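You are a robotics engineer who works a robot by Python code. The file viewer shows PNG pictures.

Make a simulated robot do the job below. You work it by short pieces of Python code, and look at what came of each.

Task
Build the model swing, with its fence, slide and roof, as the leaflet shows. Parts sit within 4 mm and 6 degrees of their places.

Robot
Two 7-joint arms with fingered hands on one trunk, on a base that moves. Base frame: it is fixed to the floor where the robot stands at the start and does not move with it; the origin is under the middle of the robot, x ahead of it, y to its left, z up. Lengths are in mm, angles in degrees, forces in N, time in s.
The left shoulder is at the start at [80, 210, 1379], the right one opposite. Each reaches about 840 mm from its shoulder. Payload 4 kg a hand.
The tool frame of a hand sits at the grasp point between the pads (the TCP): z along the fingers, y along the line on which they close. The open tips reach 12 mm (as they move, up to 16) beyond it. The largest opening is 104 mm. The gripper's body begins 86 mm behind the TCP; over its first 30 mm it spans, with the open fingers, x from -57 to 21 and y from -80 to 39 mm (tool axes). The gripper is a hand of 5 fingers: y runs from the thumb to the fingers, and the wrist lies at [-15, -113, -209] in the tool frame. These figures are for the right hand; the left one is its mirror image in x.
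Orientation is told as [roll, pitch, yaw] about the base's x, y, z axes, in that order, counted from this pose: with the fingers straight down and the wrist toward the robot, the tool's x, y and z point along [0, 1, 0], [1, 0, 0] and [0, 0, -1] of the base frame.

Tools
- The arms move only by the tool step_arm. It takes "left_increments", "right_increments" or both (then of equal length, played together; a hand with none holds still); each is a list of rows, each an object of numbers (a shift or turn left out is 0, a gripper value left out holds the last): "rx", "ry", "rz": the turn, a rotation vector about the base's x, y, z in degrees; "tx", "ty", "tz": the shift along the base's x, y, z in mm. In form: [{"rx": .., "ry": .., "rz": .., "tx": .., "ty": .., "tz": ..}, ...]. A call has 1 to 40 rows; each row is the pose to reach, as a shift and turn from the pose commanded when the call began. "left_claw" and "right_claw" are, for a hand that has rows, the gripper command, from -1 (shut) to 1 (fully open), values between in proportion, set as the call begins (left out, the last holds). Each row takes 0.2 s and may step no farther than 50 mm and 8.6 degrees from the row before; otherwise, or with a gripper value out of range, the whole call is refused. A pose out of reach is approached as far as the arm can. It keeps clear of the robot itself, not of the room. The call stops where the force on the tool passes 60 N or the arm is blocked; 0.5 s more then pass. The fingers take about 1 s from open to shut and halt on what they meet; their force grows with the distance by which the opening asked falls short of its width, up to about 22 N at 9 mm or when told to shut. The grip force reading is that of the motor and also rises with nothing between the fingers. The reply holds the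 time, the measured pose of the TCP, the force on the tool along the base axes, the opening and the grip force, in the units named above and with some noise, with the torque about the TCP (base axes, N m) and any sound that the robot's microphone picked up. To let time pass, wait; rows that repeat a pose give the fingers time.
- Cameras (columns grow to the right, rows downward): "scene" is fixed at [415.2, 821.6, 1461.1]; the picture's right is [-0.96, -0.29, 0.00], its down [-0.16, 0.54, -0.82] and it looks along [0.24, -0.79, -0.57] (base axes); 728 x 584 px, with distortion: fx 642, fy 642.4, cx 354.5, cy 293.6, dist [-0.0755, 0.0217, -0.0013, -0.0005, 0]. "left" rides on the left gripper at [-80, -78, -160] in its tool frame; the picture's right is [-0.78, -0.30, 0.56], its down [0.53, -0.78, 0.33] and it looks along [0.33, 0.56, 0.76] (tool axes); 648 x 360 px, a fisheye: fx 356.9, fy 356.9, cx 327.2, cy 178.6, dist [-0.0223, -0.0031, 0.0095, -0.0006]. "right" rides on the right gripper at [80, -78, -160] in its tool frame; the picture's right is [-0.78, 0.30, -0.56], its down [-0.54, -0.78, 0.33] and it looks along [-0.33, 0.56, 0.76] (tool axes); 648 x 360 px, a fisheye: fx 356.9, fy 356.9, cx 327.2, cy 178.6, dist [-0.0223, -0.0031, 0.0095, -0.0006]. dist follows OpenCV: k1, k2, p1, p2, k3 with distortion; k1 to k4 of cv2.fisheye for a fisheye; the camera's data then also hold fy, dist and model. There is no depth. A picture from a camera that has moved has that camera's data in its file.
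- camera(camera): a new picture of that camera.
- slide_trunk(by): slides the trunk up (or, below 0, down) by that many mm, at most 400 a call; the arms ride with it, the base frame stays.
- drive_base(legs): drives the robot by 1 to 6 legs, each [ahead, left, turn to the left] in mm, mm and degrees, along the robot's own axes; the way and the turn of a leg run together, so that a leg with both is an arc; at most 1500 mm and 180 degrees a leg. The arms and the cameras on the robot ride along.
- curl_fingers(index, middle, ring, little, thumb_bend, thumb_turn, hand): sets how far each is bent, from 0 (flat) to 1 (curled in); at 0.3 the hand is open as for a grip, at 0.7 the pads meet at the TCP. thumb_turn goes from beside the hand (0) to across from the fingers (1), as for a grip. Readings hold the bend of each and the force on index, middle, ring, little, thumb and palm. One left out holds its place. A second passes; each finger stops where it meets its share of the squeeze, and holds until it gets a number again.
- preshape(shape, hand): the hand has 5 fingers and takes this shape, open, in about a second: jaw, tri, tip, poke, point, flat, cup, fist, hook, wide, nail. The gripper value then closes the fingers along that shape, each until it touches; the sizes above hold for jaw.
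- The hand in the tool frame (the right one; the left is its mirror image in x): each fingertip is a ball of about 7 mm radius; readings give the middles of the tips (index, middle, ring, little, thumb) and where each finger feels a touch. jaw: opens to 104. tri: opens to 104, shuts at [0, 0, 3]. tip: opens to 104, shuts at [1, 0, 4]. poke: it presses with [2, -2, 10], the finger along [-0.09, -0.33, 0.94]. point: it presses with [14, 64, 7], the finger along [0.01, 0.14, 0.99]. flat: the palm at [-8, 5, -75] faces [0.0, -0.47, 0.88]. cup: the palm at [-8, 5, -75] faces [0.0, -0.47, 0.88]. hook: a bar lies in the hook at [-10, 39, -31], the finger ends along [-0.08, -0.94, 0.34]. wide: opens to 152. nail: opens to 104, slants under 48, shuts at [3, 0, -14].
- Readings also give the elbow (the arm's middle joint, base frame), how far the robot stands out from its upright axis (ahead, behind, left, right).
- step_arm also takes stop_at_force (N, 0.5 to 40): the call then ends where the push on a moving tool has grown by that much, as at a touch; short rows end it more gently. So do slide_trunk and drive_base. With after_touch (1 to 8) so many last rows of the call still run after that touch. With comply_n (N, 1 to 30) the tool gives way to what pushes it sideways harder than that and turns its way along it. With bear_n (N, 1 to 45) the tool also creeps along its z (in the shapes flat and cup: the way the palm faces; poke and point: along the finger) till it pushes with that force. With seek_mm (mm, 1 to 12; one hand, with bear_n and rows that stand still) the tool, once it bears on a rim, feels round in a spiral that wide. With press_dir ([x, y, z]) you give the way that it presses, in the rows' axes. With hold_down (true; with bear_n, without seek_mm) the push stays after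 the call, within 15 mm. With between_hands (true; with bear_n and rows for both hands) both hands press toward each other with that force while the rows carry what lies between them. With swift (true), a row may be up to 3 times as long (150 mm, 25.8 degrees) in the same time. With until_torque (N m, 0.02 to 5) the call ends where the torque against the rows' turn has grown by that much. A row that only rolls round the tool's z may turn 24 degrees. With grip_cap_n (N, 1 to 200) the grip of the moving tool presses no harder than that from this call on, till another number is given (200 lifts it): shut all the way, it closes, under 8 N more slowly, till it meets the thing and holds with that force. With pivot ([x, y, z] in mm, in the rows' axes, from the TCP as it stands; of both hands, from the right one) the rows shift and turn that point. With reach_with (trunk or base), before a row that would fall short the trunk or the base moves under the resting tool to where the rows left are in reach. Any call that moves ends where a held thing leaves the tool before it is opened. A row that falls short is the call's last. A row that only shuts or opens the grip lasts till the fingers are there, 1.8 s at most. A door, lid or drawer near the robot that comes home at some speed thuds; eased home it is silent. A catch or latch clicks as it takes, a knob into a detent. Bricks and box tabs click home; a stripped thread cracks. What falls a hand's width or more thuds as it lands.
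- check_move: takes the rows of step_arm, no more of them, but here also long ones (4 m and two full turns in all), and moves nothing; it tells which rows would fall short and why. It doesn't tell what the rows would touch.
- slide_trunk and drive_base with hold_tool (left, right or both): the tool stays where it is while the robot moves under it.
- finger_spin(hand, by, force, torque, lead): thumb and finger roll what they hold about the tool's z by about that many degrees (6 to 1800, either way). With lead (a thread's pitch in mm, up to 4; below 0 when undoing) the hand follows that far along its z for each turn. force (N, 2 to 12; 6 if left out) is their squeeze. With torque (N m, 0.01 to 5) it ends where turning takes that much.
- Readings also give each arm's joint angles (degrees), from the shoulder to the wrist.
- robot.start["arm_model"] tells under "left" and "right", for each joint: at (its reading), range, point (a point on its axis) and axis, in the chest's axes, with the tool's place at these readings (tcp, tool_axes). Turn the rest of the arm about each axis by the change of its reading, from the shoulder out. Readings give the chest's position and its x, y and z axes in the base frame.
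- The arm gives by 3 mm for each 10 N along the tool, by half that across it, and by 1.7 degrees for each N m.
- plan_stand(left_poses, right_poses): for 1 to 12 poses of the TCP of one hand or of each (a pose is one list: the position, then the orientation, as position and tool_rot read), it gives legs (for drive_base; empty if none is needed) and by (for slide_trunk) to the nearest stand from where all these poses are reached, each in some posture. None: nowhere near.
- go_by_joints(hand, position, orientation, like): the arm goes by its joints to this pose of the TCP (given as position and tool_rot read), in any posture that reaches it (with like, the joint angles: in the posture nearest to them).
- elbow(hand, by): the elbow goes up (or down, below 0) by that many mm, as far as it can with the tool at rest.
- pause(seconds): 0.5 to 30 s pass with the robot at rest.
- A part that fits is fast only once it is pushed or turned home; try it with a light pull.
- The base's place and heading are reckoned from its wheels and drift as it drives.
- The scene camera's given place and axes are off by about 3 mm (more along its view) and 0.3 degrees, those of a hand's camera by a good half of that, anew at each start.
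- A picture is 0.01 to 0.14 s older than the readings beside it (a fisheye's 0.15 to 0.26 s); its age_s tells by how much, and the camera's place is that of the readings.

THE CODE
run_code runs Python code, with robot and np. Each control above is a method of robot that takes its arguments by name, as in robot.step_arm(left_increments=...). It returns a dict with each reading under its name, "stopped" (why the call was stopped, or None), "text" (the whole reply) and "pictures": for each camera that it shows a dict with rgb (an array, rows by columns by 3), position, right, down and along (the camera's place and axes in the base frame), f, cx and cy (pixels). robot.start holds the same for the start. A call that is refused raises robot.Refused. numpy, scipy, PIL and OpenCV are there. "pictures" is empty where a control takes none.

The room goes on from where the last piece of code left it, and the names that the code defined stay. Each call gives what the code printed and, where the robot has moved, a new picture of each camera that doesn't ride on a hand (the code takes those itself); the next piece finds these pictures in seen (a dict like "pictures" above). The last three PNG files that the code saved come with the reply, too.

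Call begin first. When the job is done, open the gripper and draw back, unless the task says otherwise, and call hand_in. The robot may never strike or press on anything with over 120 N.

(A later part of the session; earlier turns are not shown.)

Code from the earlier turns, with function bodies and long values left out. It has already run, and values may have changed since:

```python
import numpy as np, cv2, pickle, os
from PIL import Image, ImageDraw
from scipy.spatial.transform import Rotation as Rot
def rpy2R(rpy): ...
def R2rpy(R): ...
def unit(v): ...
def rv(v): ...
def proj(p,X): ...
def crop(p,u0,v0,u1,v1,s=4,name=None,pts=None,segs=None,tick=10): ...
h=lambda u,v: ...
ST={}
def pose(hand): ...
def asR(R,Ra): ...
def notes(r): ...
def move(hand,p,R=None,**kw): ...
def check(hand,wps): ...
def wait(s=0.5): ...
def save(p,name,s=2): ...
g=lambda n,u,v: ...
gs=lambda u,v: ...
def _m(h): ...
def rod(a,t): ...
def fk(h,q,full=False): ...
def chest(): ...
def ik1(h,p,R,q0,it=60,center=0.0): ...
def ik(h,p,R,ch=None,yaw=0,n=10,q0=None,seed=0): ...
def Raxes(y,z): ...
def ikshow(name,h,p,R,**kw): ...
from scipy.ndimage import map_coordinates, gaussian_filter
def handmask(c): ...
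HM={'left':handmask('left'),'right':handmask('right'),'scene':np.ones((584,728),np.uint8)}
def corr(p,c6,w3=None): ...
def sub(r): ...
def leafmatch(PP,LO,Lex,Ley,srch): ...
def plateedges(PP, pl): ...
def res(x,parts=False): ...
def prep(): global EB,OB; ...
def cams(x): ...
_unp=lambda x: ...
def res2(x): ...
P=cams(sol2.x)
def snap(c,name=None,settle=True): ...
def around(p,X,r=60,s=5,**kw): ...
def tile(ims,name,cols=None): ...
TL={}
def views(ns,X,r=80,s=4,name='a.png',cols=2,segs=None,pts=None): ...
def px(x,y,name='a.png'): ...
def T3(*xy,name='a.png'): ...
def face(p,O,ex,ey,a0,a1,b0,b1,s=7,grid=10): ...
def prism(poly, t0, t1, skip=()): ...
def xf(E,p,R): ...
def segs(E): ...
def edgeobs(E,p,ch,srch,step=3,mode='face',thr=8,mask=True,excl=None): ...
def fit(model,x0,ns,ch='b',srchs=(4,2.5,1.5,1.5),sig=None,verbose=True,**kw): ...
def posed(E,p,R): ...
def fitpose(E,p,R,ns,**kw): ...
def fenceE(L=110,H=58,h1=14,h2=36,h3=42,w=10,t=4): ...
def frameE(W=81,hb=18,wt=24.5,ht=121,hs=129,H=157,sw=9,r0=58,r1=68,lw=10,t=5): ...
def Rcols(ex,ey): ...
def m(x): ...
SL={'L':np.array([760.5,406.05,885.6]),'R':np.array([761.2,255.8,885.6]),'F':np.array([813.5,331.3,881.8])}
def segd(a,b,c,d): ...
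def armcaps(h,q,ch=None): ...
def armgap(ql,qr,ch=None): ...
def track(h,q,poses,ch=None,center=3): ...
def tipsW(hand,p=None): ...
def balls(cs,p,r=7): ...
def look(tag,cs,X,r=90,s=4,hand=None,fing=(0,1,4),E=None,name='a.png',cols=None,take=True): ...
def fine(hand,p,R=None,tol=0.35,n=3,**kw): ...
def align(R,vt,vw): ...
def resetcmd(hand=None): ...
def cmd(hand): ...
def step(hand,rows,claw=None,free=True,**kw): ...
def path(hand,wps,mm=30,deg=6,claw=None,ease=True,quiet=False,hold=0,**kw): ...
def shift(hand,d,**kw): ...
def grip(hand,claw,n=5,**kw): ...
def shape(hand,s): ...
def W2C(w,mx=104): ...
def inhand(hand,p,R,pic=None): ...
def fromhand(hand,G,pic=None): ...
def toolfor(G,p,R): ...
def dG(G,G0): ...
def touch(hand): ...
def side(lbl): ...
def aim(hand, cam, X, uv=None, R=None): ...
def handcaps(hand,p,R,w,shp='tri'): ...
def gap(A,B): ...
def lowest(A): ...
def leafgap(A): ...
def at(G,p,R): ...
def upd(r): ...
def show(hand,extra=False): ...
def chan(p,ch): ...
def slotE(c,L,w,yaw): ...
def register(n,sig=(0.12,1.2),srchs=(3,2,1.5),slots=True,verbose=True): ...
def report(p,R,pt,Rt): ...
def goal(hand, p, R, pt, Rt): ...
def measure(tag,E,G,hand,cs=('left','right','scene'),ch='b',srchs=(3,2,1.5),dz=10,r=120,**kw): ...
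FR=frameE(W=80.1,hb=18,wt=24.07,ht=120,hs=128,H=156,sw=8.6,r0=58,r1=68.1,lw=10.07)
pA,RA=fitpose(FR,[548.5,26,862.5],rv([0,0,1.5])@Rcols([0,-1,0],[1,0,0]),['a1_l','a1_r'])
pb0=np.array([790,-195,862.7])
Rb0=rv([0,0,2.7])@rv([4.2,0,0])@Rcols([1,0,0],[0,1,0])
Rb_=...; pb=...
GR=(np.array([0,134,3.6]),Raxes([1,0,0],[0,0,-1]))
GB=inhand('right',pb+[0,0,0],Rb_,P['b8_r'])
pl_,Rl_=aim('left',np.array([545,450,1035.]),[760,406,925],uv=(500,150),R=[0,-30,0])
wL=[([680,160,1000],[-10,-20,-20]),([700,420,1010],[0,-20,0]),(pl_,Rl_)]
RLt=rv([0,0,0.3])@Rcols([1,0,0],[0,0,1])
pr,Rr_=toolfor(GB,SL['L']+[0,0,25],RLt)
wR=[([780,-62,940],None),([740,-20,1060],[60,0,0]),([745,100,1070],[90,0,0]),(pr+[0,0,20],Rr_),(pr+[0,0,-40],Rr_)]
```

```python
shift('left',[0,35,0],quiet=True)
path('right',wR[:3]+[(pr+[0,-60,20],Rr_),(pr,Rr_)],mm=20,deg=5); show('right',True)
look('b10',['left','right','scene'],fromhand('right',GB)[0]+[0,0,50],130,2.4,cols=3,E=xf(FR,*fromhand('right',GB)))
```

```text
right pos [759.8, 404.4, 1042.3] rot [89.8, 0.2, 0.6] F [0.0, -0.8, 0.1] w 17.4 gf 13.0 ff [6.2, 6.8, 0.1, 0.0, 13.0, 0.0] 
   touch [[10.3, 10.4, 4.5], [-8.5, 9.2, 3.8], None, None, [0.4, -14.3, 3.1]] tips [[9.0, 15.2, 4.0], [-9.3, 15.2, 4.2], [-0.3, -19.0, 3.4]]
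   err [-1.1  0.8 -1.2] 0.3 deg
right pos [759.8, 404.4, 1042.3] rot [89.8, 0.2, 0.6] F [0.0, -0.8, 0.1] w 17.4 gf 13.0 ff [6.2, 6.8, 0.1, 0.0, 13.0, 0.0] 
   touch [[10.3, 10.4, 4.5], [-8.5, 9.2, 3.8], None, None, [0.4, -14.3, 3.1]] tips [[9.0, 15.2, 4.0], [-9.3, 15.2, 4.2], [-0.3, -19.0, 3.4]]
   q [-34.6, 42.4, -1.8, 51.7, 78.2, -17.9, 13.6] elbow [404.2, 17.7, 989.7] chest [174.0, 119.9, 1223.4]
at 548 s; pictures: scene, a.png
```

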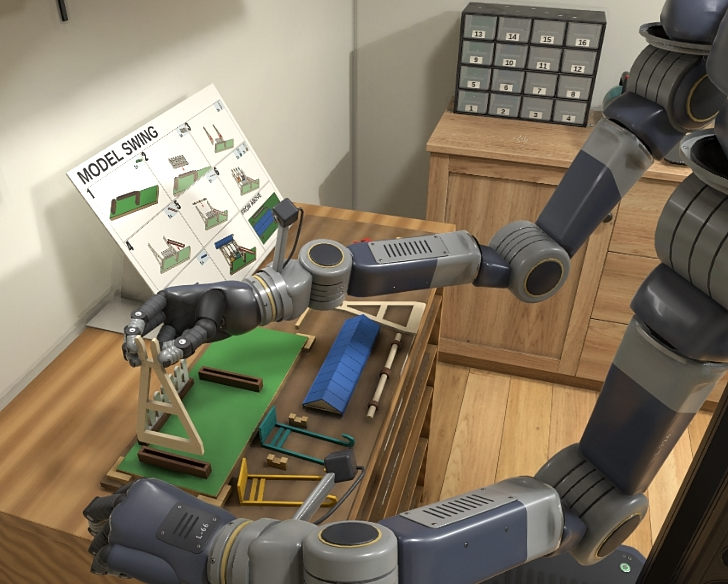

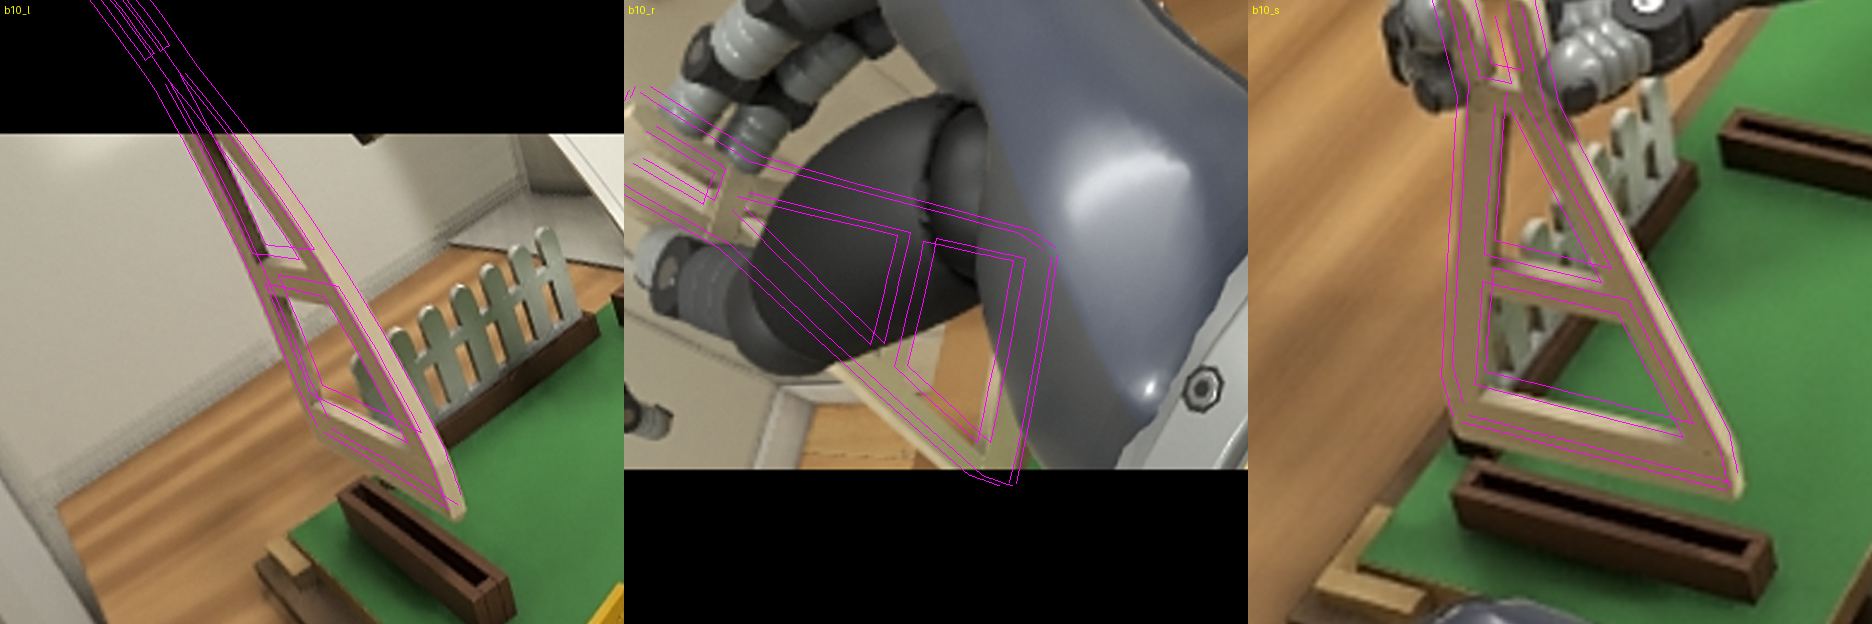

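```python
lib16=r'''
_eo0=edgeobs
def edgeobs(E,p,ch,srch,step=3,mode='face',thr=8,mask=True,excl=None):
    if ch!='rgb': return _eo0(E,p,ch,srch,step,mode,thr,mask,excl)
    I=p['rgb'].astype(float); out=[]; o=p['position']; Hh,Ww=I.shape[:2]
    for k,(a,b,n,m) in enumerate(E):
        L=np.linalg.norm(b-a); ns=max(1,int(L/step)); v=unit(o-(a+b)/2); fn,fm=v@n,v@m
        if max(fn,fm)<0.15 or 0<min(fn,fm)<0.12: continue
        for f in (np.arange(ns)+0.5)/ns:
            if min(f,1-f)*L<1.0: continue
            X=a+(b-a)*f
            if excl is not None and excl(X,p): continue
            u=proj(p,X); t=unit(proj(p,X+unit(b-a)*0.5)-u); nn=np.array([t[1],-t[0]])
            if u.min()<srch+3 or u[0]>Ww-srch-4 or u[1]>Hh-srch-4 or (mask and not HM[p['cam']][int(u[1]),int(u[0])]): continue
            ss=np.arange(-srch-1,srch+1.01,0.25); Q=np.concatenate([(u+t*d+nn*ss[:,None]) for d in(-0.8,0,0.8)])[:,::-1].T
            pr=np.stack([map_coordinates(I[...,c],Q,order=1).reshape(3,-1).mean(0) for c in range(3)],1)
            g=np.linalg.norm(pr[:-5]-pr[5:],axis=1); s2=(ss[:-5]+ss[5:])/2
            pk=[j for j in range(1,len(g)-1) if g[j]>=g[j-1] and g[j]>g[j+1] and g[j]>thr*2]
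            if not pk: continue
            j=max(pk,key=lambda j:np.sqrt(g[j])*np.exp(-0.5*(s2[j]/(srch*0.6))**2))
            lo,hi=max(0,j-3),min(len(g),j+4); w=np.maximum(g[lo:hi]-g[j]*0.6,0); sx=(w*s2[lo:hi]).sum()/w.sum()
            out.append((k,f,u+nn*sx,nn))
    return out
def visible(E,p):
    return [e for e in E if max(unit(p['position']-e[0])@e[2],unit(p['position']-e[0])@e[3])>0]
def look(tag,cs,X,r=90,s=4,hand=None,fing=(0,1,4),E=None,name='a.png',cols=None,take=True,S_=None):
    if take:
        wait(0.5)
        for c in cs: snap(c,tag+'_'+c[0],False)
    ims=[];L=[]
    for c in cs:
        n=tag+'_'+c[0]; p=P[n]; u,v=proj(p,X); rr=r if c!='scene' else int(r*0.55); ss=s*r/rr; u0,v0=int(u-rr),int(v-rr)
        sg=([] if E is None else segs(visible(E,p)))+(S_ or [])
        for hd in ([] if hand is None else [hand] if isinstance(hand,str) else hand): sg=sg+balls(tipsW(hd,p)[list(fing)],p)
        ims.append(crop(p,u0,v0,u0+2*rr,v0+2*rr,ss,segs=sg,tick=0)); ImageDraw.Draw(ims[-1]).text((4,4),n,fill=(255,255,0)); L.append((n,u0,v0,ss))
    cols=cols or min(len(cs),2); TL[name]=(L,max(i.width for i in ims),cols); tile(ims,name,cols)
    return [l[0] for l in L]
def best(E,p,R,ns,offs,**kw):
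    # try several starts and keep the one with most edge support
    out=[]
    for d in offs:
        pp,RR=fitpose(E,p+np.array(d[:3],float),rv(d[3:] if len(d)>3 else [0,0,0])@R,ns,ch='rgb',srchs=(3,2,1.5),verbose=False,**kw); Ew=xf(E,pp,RR); sc=0
        for n in ns:
            for k,f,u,nn in edgeobs(Ew,P[n],'rgb',1.5): sc+=np.exp(-0.5*(((proj(P[n],Ew[k][0]+(Ew[k][1]-Ew[k][0])*f)-u)@nn)/0.35)**2)
        out.append((sc,pp,RR)); print('  start',d,'score %.0f'%sc,'shift',(pp-p).round(1),'turn',Rot.from_matrix(RR@R.T).as_rotvec(degrees=True).round(1))
    return max(out,key=lambda o:o[0])[1:]
'''
open('lib16.py','w').write(lib16); exec(lib16)
for n in ['b10_l','b10_s']: register(n)
pp,RR=best(FR,*fromhand('right',GB),['b10_l','b10_s'],[(0,0,-3.5),(0,2,-3.5),(0,-2,-3.5),(-1.5,0,-2.5)])
report(pp,RR,SL['L']+[0,0,25],RLt)
look('b10',['left','scene'],pp+[0,0,30],100,4.5,E=xf(FR,pp,RR),take=False)
```

```text
b10_l registered: n 106 med 0.16 model seen shifted by [-0.6 -0.9 -0.8]
b10_s registered: n 245 med 0.19 model seen shifted by [ 0.1 -0.3 -0.3]
  start (0, 0, -3.5) score 459 shift [-2.9  3.2 -1.5] turn [1.  0.2 1.5]
  start (0, 2, -3.5) score 459 shift [-2.9  3.2 -1.5] turn [1.  0.2 1.5]
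  start (0, -2, -3.5) score 314 shift [ 2.3 -2.7 -8.9] turn [1.4 0.4 3. ]
  start (-1.5, 0, -2.5) score 459 shift [-2.9  3.2 -1.5] turn [1.  0.2 1.5]
part minus target: shift [-3.95, 3.21, -2.78] turn [0.7, 0.31, 1.48]
at 548 s; pictures: a.png
```

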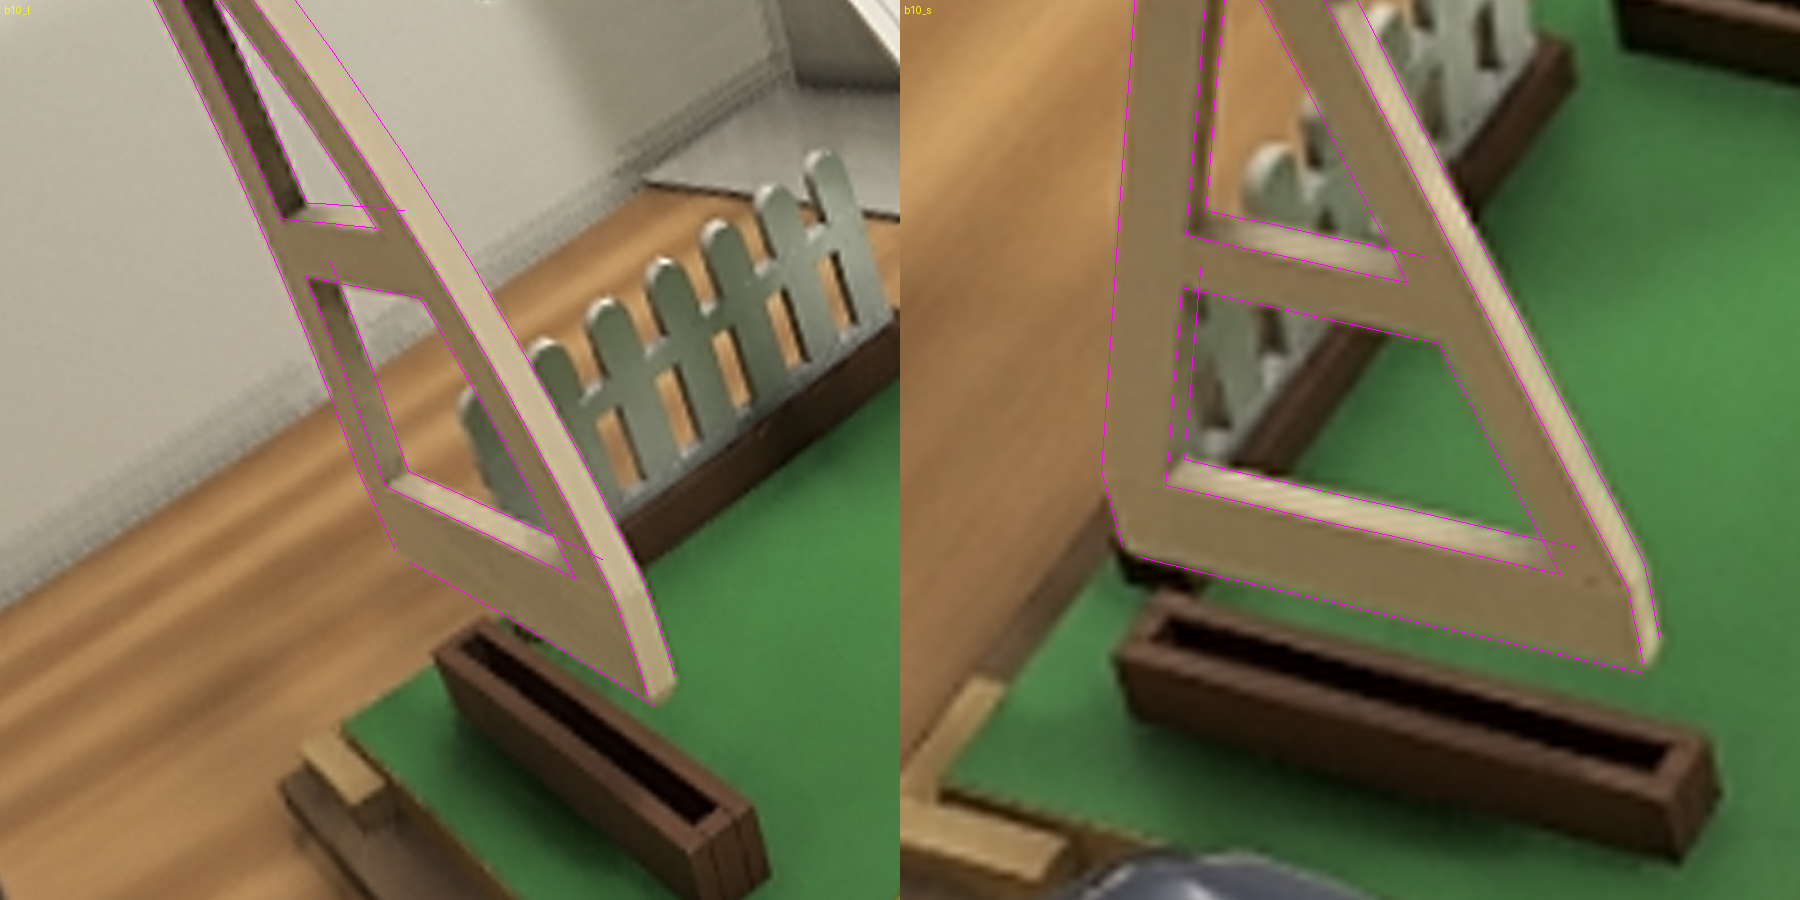

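```python
lib17=r'''
def measure(tag,E,G,hand,cs=('left','scene'),ch='rgb',srchs=(3,2,1.5),dz=30,r=100,reg=True,**kw):
    wait(0.5); ns=[]
    for c in cs:
        snap(c,tag+'_'+c[0],False); ns.append(tag+'_'+c[0])
        if reg: register(ns[-1],**kw)
    p,R=fitpose(E,*(fromhand(hand,G) if hand else G),ns,ch=ch,srchs=srchs)
    look(tag,cs,p+[0,0,dz],r,(400 if len(cs)<3 else 310)/r,cols=len(cs),E=xf(E,p,R),take=False); return p,R
'''
open('lib17.py','w').write(lib17); exec(lib17)
GB=inhand('right',pp,RR)
move('right',*toolfor(GB,SL['L']+[0,0,4],RLt),mm=5,deg=1)
pp,RR=measure('b11',FR,GB,'right'); report(pp,RR,SL['L']+[0,0,4],RLt); dG(inhand('right',pp,RR),GB)
```

```text
right pos [763.1, 402.8, 1023.6] rot [89.4, -0.2, -0.9] F [0.1, -0.4, 0.6] w 17.4 gf 13.4 ff [6.3, 6.8, 0.0, 0.1, 13.1, 0.0] 
   touch [[9.3, 10.3, 3.6], [-9.7, 9.8, 4.3], None, None, [-0.2, -14.0, 2.5]] tips [[9.0, 15.2, 4.0], [-9.3, 15.2, 4.2], [-0.3, -19.0, 3.4]]
   err [-0.   0.1 -0.4] 0.3 deg
b11_l registered: n 75 med 0.17 model seen shifted by [ 0.  -1.2 -1.3]
b11_s registered: n 211 med 0.23 model seen shifted by [-0.2  0.4  0.3]
fit [1.49, -1.77, -0.1, -0.19, -0.21, 0.07] 
  sd [0.1, 0.06, 0.08, 0.04, 0.06, 0.05] {'b11_l': (268, 0.12), 'b11_s': (333, 0.11)}
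part minus target: shift [0.85, 0.88, -0.03] turn [0.11, -0.21, 0.05]
in-hand change: shift [-0.1  1.5 -1.7] turn (tool axes) [ 0.1 -0.2 -0.2]
at 550 s; pictures: scene, a.png
```

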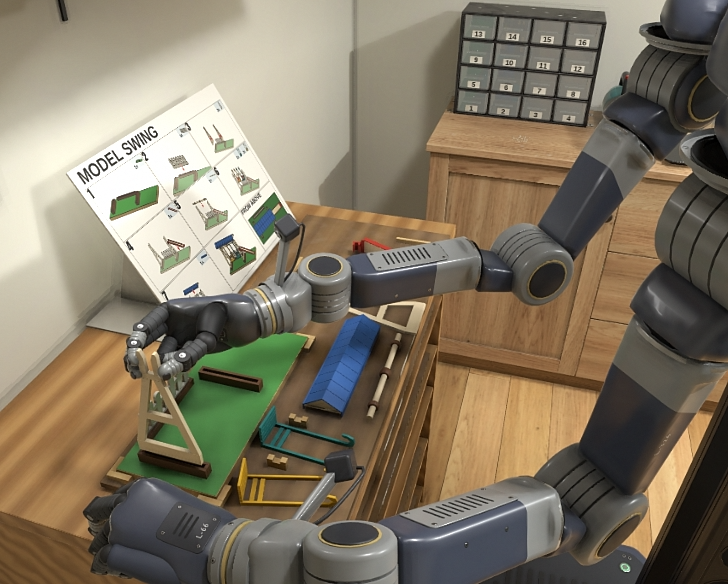

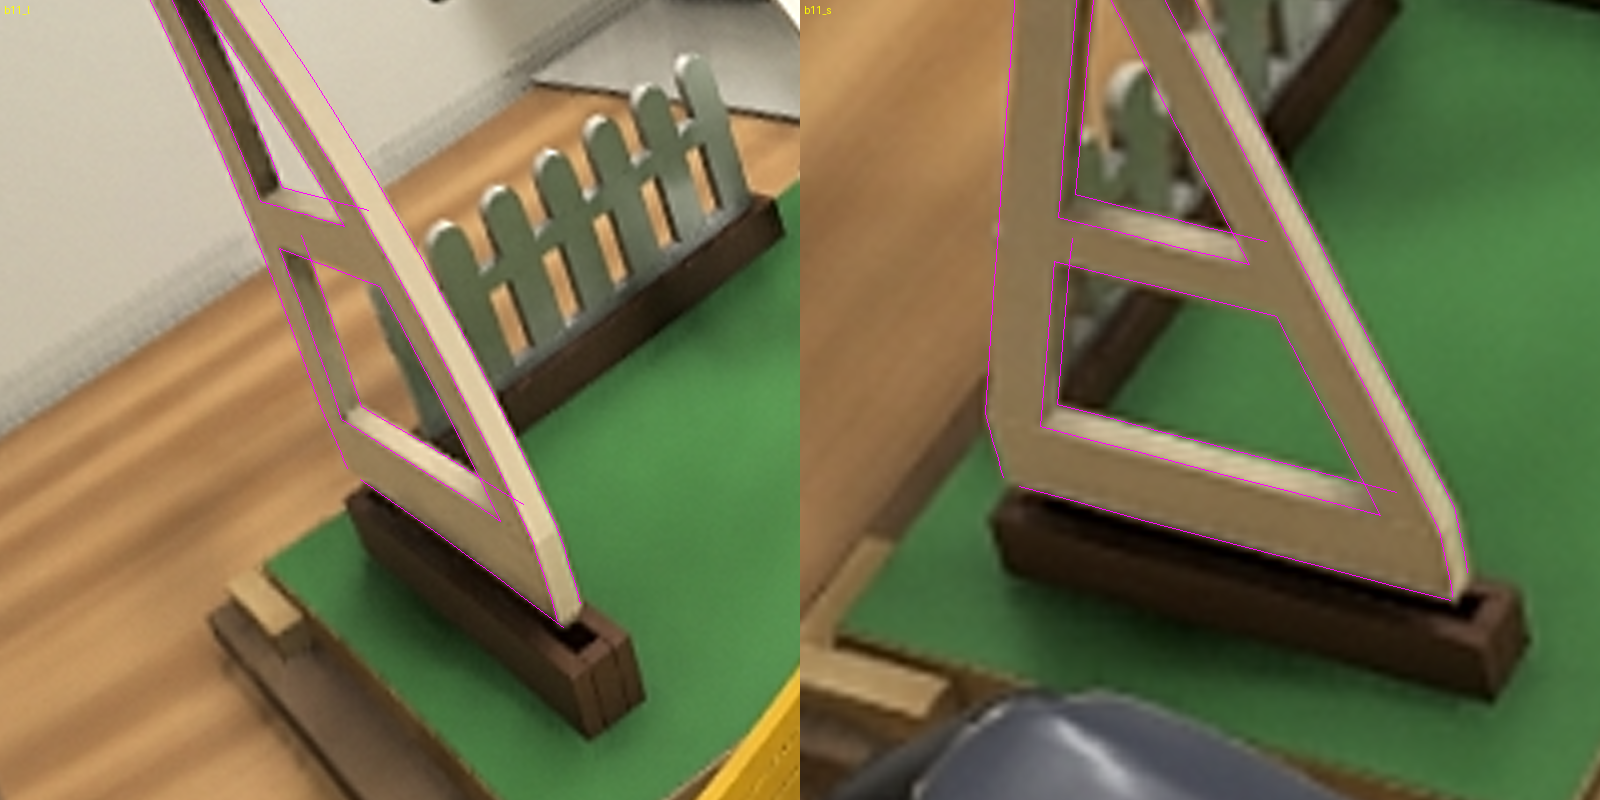

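```python
GB=inhand('right',pp,RR); p0,Rc_=cmd('right'); print(p0,pose('right')[0])
path('right',[(p0+[-0.7,-0.7,-2],Rc_),(p0+[-0.7,-0.7,-19.5],Rc_)],mm=1.2,ease=False,stop_at_force=3)
FRu=[e for e in FR if max(e[0][1],e[1][1])>17 and min(e[0][1],e[1][1])>17]
pp,RR=measure('b12',FRu,GB,'right',verbose=False); report(pp,RR,SL['L']+[0,0,-14],RLt); print(ST['right_mean force'])
```

```text
[ 763.1  402.7 1023.9] [ 762.5  404.6 1024.1]
right pos [761.8, 402.4, 1006.3] rot [89.4, -0.1, -0.9] F [1.1, 0.2, 0.0] w 17.5 gf 13.0 ff [6.1, 6.2, 0.0, 0.1, 12.1, 0.0] 
   touch [[9.3, 10.9, 4.3], [-8.9, 10.8, 3.2], None, None, [1.1, -13.7, 2.9]] tips [[9.0, 15.2, 4.0], [-9.3, 15.2, 4.2], [0.4, -19.3, 3.1]]
   err [-0.6  0.4  1.9] 0.2 deg
fit [-1.54, 1.58, 1.05, 0.36, 0.1, -0.48] 
  sd [0.11, 0.07, 0.1, 0.05, 0.08, 0.06] {'b12_l': (260, 0.17), 'b12_s': (294, 0.14)}
part minus target: shift [-1.38, 0.46, 1.12] turn [0.47, -0.11, -0.43]
[0.61, 0.27, 0.72]
at 554 s; pictures: scene, a.png
```

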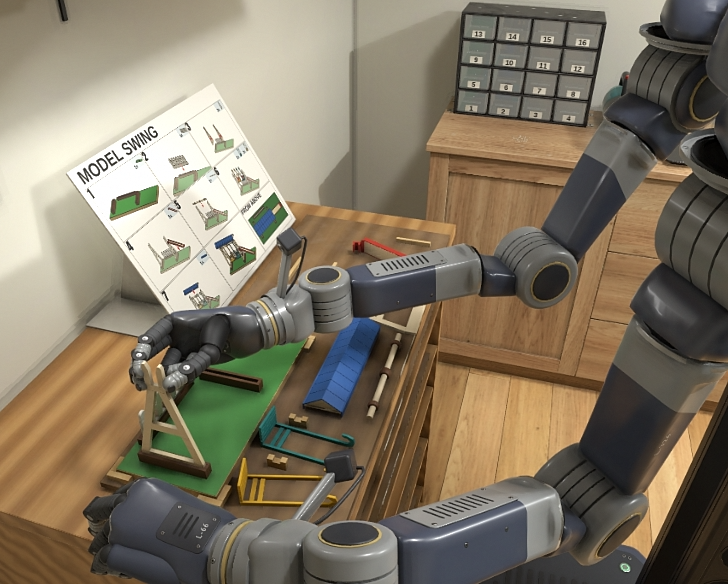

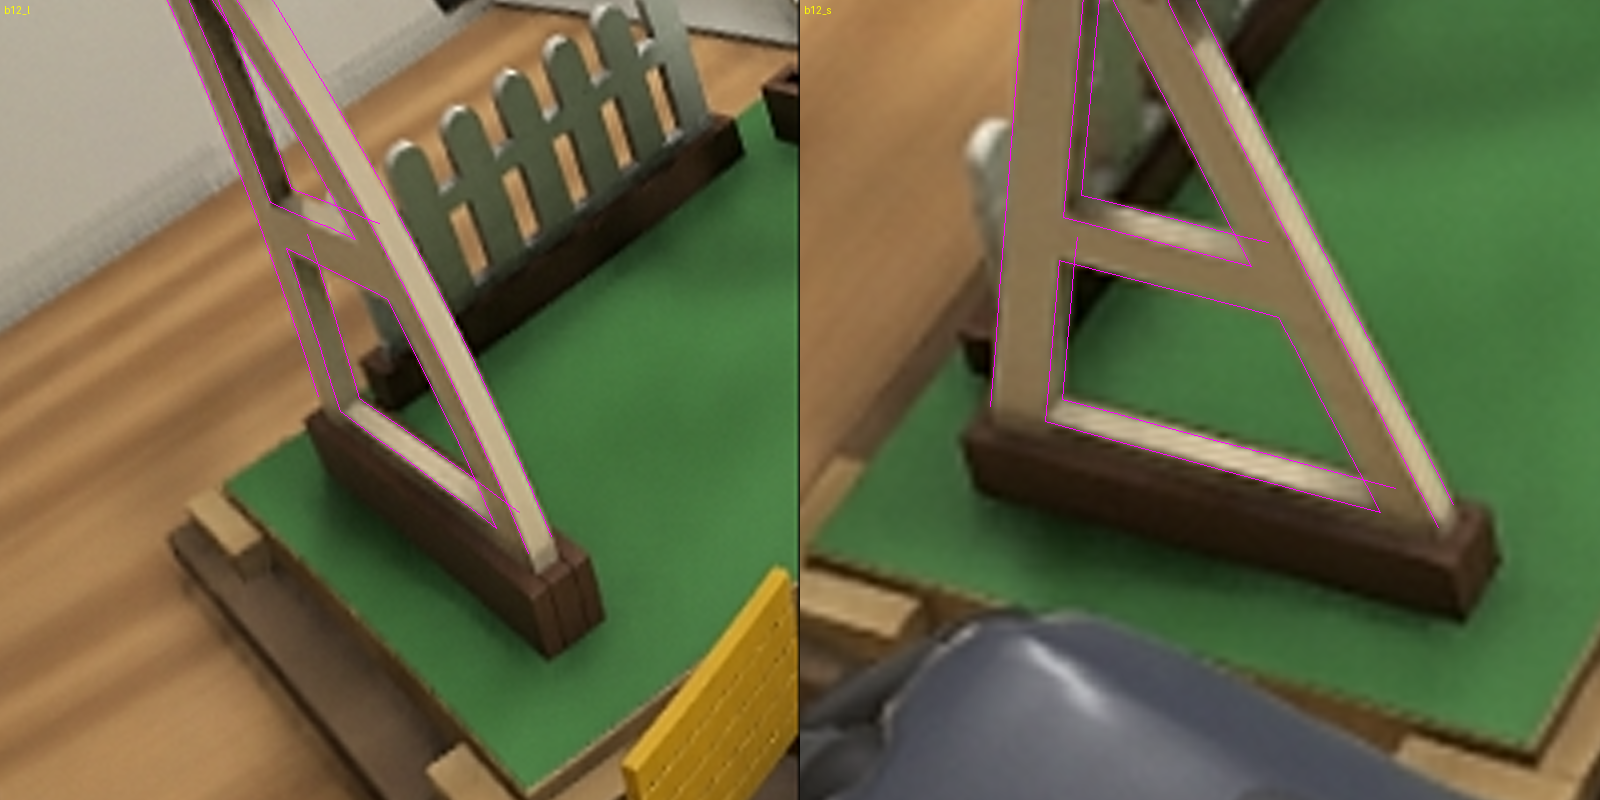

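```python
shift('right',[0,0,-3],mm=0.6,ease=False,stop_at_force=3)
grip('right',W2C(45),n=5)
shift('right',[0,-35,0],mm=6,quiet=True)
move('right',[720,200,1050],None,quiet=True)
pp,RR=measure('b13',FRu,(SL['L']+[0,0,-14],RLt),None); report(pp,RR,SL['L']+[0,0,-14],RLt)
Rn=rpy2R([0,0,1.5-90]); c=pA+RA[:,1]*134
check('right',[([700,80,1030],[0,0,0]),([c[0],c[1],950],Rn),([c[0],c[1],854],Rn),([c[0]+50,c[1],865],Rn)])
ikshow('A','right',[c[0],c[1],854],Rn); ikshow('A2','right',[c[0]+55,c[1],875],Rn)
```

```text
>> stopped in row 4 (right hand): the force on the tool changed by as much as was asked; the commanded pose now lies on the row's line, as far along as the tool got
right pos [762.6, 400.9, 1006.3] rot [89.4, -0.2, -0.9] F [1.2, 0.7, 2.1] w 17.5 gf 13.2 ff [6.2, 6.9, 0.0, 0.0, 12.1, 0.0] STOPPED
   touch [[9.3, 9.7, 4.3], [-8.8, 9.9, 5.0], None, None, [1.0, -13.7, 2.7]] tips [[9.0, 15.2, 4.0], [-9.3, 15.2, 4.2], [0.4, -19.3, 3.1]]
   err [ 0.3 -1.2  4.4] 0.2 deg
right pos [762.3, 400.7, 1006.1] rot [89.4, -0.1, -0.9] F [1.3, -0.1, 0.3] w 43.6 gf 0.0 ff [0.1, 0.0, 0.1, 0.1, 0.0, 0.0] 
b13_l registered: n 66 med 0.21 model seen shifted by [ 0.3 -1.1 -1.5]
b13_s registered: n 238 med 0.21 model seen shifted by [-0.5  0.8  0.6]
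fit [-0.88, 0.08, 0.74, 0.07, -0.14, -0.13] 
  sd [0.11, 0.07, 0.09, 0.04, 0.07, 0.05] {'b13_l': (253, 0.12), 'b13_s': (301, 0.11)}
part minus target: shift [-0.88, 0.08, 0.74] turn [0.07, -0.14, -0.13]
every row is in reach
right fingertips at the last pose, as now bent (base frame): [[742.0, 0.0, 861.0], [724.0, -1.0, 860.0], [707.0, 35.0, 920.0], [696.0, 36.0, 927.0], [732.0, 59.0, 862.0]]
A right 
     margin 39 [-61.  72.  97.  60.  64.  76. -83.] elbow [ 374.  170. 1135.]
     margin 20 [-57.  54.  62.  60. -83. -95.  94.] elbow [ 365.  119. 1041.]
A2 right 
     margin 34 [-49.  75.  93.  44.  61.  81. -80.] elbow [ 426.  143. 1148.]
     margin 27 [-48.  67.  73.  44. -99. -88.  97.] elbow [ 420.  128. 1103.]
     margin 17 [-42.  59.  46.  44. -75. -98.  97.] elbow [ 425.   90. 1057.]
at 563 s; pictures: scene, a.png
```

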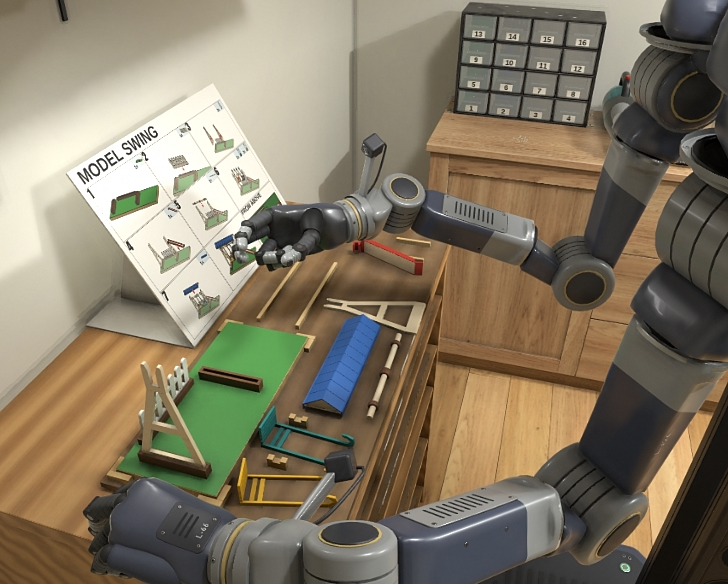

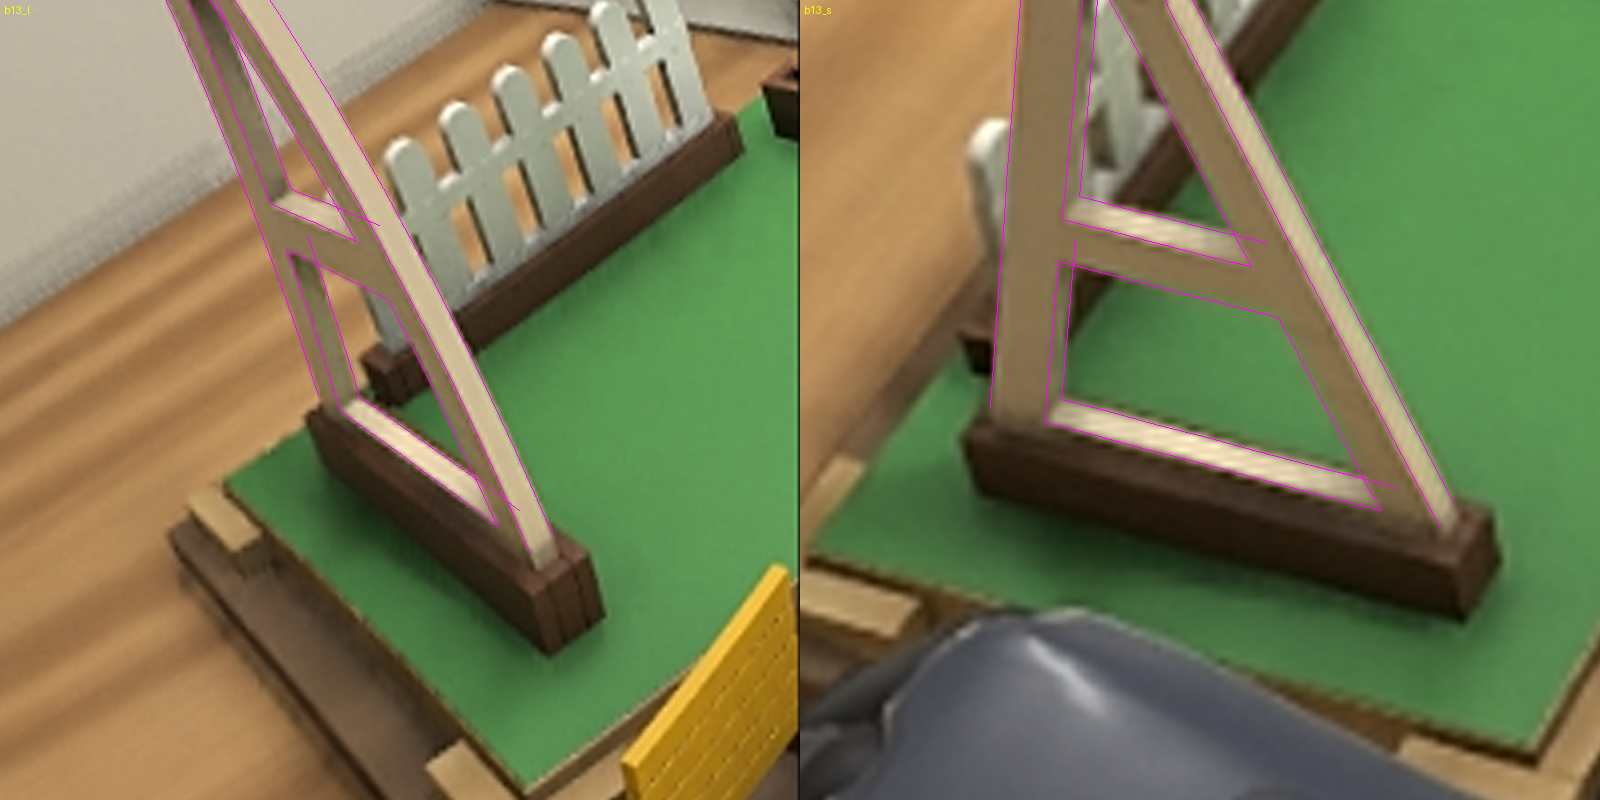

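```python
shape('right','nail')
path('right',[([700,80,1030],[0,0,0]),([c[0],c[1],960],Rn),([c[0]-1.5,c[1],885],Rn)],claw=W2C(35),quiet=True); show('right',True)
snap('right','c1_r'); snap('scene','c1_s',False)
pA2,RA2=fitpose(FR,pA,RA,['c1_r'],sig=[3,3,0.3,0.2,0.2,2]); print(tipsW('right')[[0,4]],pA2+RA2[:,1]*134)
save(P['c1_r'],'a.png')
```

```text
right pos [680.5, 30.3, 884.6] rot [-0.1, -0.1, -88.2] F [-0.1, -0.1, -0.1] w 35.8 gf 0.0 ff [0.1, 0.0, 0.0, 0.0, 0.0, 0.0] 
   q [-54.0, 51.2, 49.4, 63.9, -74.7, -103.4, 90.6] elbow [369.3, 102.8, 1023.4] chest [173.2, 120.4, 1222.9]
fit [0.89, 3.07, -0.02, 0.01, 0.0, 0.15] 
  sd [0.88, 1.0, 0.29, 0.2, 0.19, 0.41] {'c1_r': (20, 0.03)}
[[683.5   5.4 898.6]
 [681.8  55.3 900.5]] [683.1  32.9 863.1]
at 576 s; pictures: scene, a.png
```

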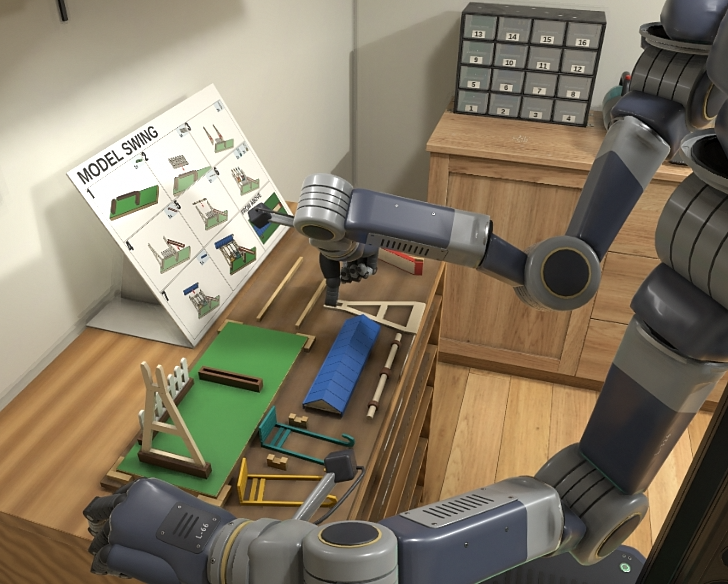

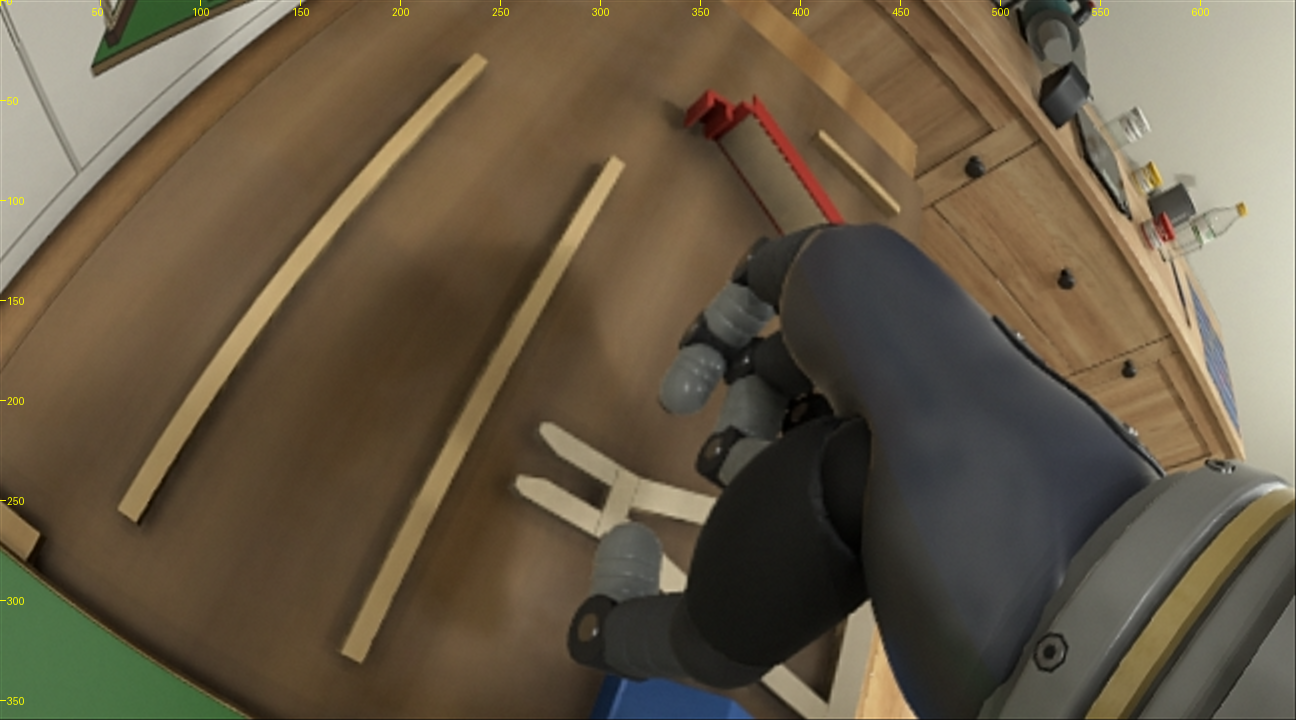

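```python
move('right',[681,30.5,862],Rn,mm=5,quiet=True)
move('right',[681,30.5,848],Rn,mm=1,ease=False,stop_at_force=3); print(tipsW('right')[[0,4]])
grip('right',-1,n=10,grip_cap_n=5,bear_n=3)
ok=ST['right_gripper_width']>12
if ok:
    z0=pose('right')[0][2]
    r=shift('right',[0,0,16],mm=8,ease=False)
    if not r['stopped']:
        r=move('right',[746,31.5,z0+16],None,mm=10)
    if not r['stopped']: move('right',[746,31.5,z0+9.5],None,mm=2,ease=False,stop_at_force=2.5)
look('c2',['right','scene'],[730,30,870],110,3.3)
```

```text
>> stopped in row 13 (right hand): the force on the tool changed by as much as was asked; the commanded pose now lies on the row's line, as far along as the tool got
right pos [679.8, 31.4, 855.4] rot [-0.1, -0.2, -88.2] F [1.2, 0.0, 2.0] w 34.9 gf 0.0 ff [1.8, 0.0, 0.1, 0.1, 0.1, 0.0] STOPPED
   touch [[6.2, 21.8, -5.8], None, None, None, None] tips [[2.2, 24.9, -13.7], [-8.3, -3.3, -47.3], [0.6, -24.6, -15.7]]
   err [-1.2  0.9  7.4] 0.4 deg
[[682.8   6.6 869.2]
 [679.7  56.1 871. ]]
right pos [679.3, 31.3, 855.1] rot [0.0, -0.2, -88.8] F [-0.5, 0.9, 3.4] w 19.5 gf 5.2 ff [7.1, 0.0, 0.0, 0.0, 7.2, 0.1] 
   touch [[-0.2, 11.8, -9.0], None, None, None, [1.3, -13.3, -8.8]] tips [[3.2, 16.8, -14.4], [-9.0, -3.9, -57.1], [3.4, -19.3, -15.0]]
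right pos [680.4, 30.8, 870.1] rot [-0.1, -0.2, -88.8] F [-0.3, 0.4, 0.1] w 19.2 gf 5.0 ff [5.3, 0.1, 0.1, 0.1, 5.3, 0.0] 
   touch [[0.4, 10.8, -8.9], None, None, None, [0.6, -13.2, -9.1]] tips [[3.2, 16.8, -14.4], [-9.0, -3.9, -57.1], [3.4, -19.3, -15.0]]
   err [ 1.1 -0.5 -1. ] 0.1 deg
right pos [747.3, 32.0, 868.9] rot [-0.1, -0.2, -88.9] F [-0.3, 0.1, 0.8] w 19.2 gf 5.3 ff [5.5, 0.1, 0.0, 0.1, 5.3, 0.0] 
   touch [[-0.5, 10.7, -8.8], None, None, None, [0.8, -12.5, -8.8]] tips [[3.2, 16.8, -14.4], [-9.0, -3.9, -57.1], [3.4, -19.3, -15.0]]
   err [ 1.3  0.5 -2.2] 0.1 deg
right pos [747.3, 31.6, 864.2] rot [-0.1, -0.2, -88.8] F [0.1, 0.3, 0.7] w 19.2 gf 5.0 ff [5.2, 0.0, 0.1, 0.1, 5.2, 0.0] 
   touch [[0.3, 11.4, -9.7], None, None, None, [0.2, -13.5, -9.3]] tips [[3.2, 16.8, -14.4], [-9.0, -3.9, -57.1], [3.4, -19.3, -15.0]]
   err [ 1.3  0.1 -0.4] 0.0 deg
at 589 s; pictures: scene, a.png
```

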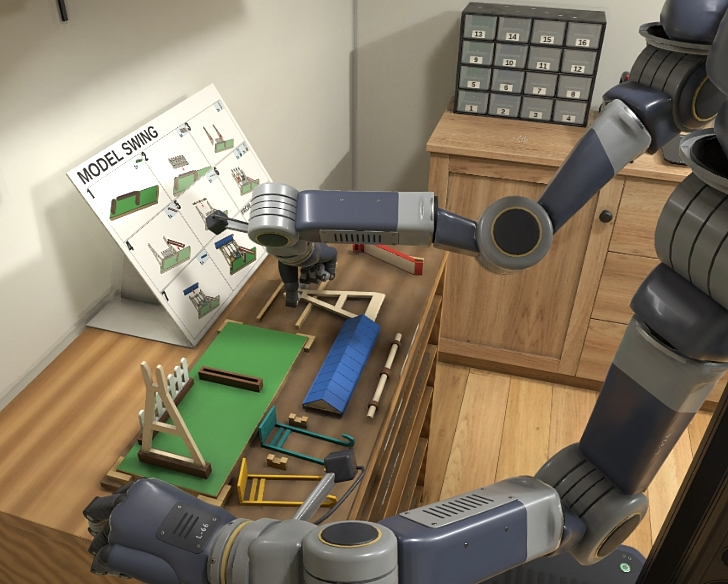

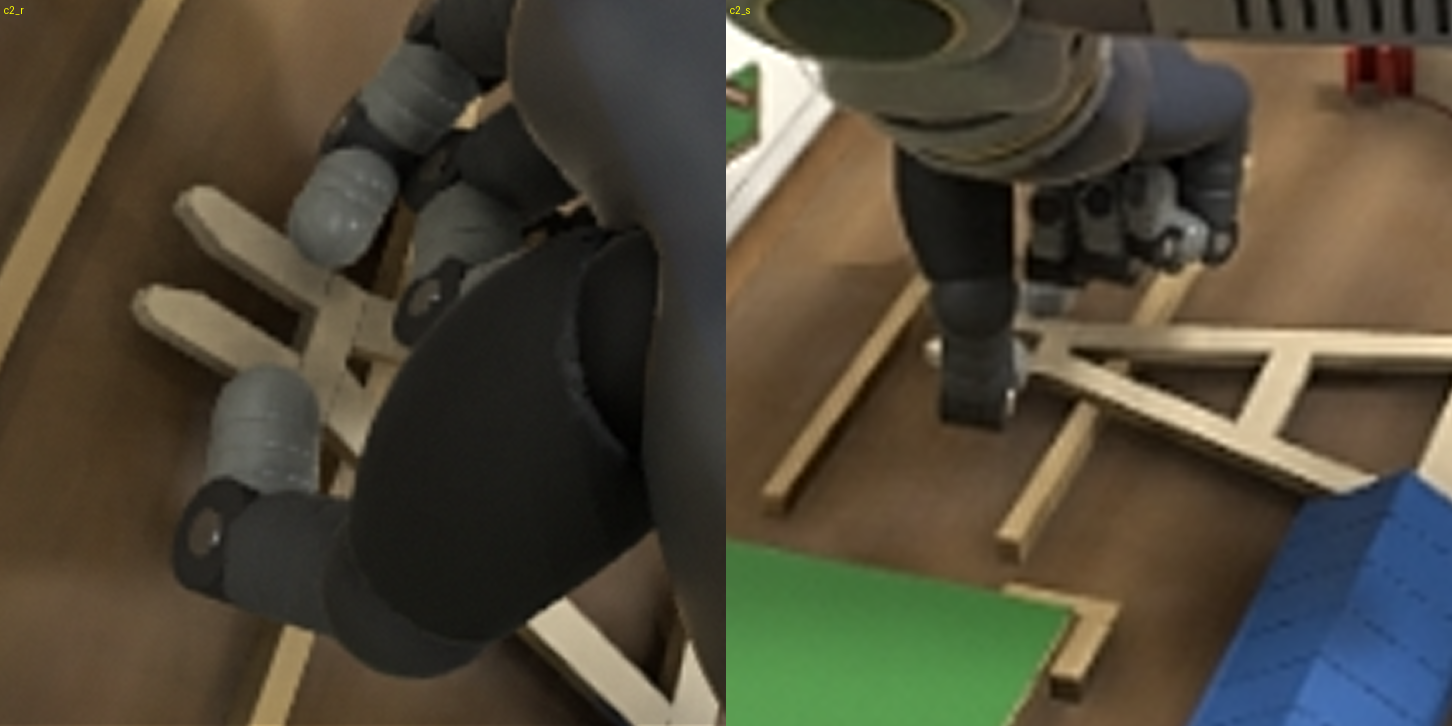

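```python
grip('right',W2C(36),n=5)
shift('right',[0,0,25],mm=6,quiet=True)
move('right',[690,40,935],None,quiet=True)
shape('right','tri'); grip('right',W2C(40),n=4,grip_cap_n=200)
look('c3',['right','scene'],[700,30,870],130,2.7)
pa0=np.array([615.5,28,862.7]); Ra0=rv([0,0,1.3])@rv([0,-4.4,0])@Rcols([0,-1,0],[1,0,0])
for ns in (['c3_s'],['c3_r']):
    pa,Ra_=fitpose(FR,pa0,Ra0,ns,srchs=(7,4,2,1.5),sig=[5,5,0.05,0.1,0.1,3]); print(pa,Ra_.T*100,'fork',pa+Ra_[:,1]*134)
look('c3',['right','scene'],[700,30,870],130,2.7,take=False,E=xf(FR,pa,Ra_))
```

```text
right pos [747.2, 31.5, 864.2] rot [-0.1, -0.2, -88.8] F [-0.4, 0.0, -0.3] w 35.2 gf 0.2 ff [0.0, 0.0, 0.1, 0.0, 0.0, 0.0] 
right pos [690.0, 40.1, 934.3] rot [0.0, -0.1, -88.7] F [-0.5, 0.4, -0.1] w 39.3 gf 0.0 ff [0.1, 0.1, 0.0, 0.1, 0.0, 0.0] 
fit [0.59, 0.18, 0.0, 0.03, -0.01, 0.15] 
  sd [0.1, 0.22, 0.05, 0.1, 0.09, 0.17] {'c3_s': (115, 0.06)}
[616.1  28.2 862.7] [[   2.5 -100.    -0. ]
 [  99.7    2.5    7.7]
 [  -7.7   -0.2   99.7]] fork [749.6  31.6 873. ]
fit [1.4, 3.69, 0.0, -0.01, -0.01, 0.11] 
  sd [0.08, 0.1, 0.05, 0.1, 0.1, 0.07] {'c3_r': (78, 0.05)}
[616.9  31.7 862.7] [[   2.5 -100.     0. ]
 [  99.7    2.5    7.7]
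 [  -7.7   -0.2   99.7]] fork [750.5  35.  873. ]
at 598 s; pictures: scene, a.png
```

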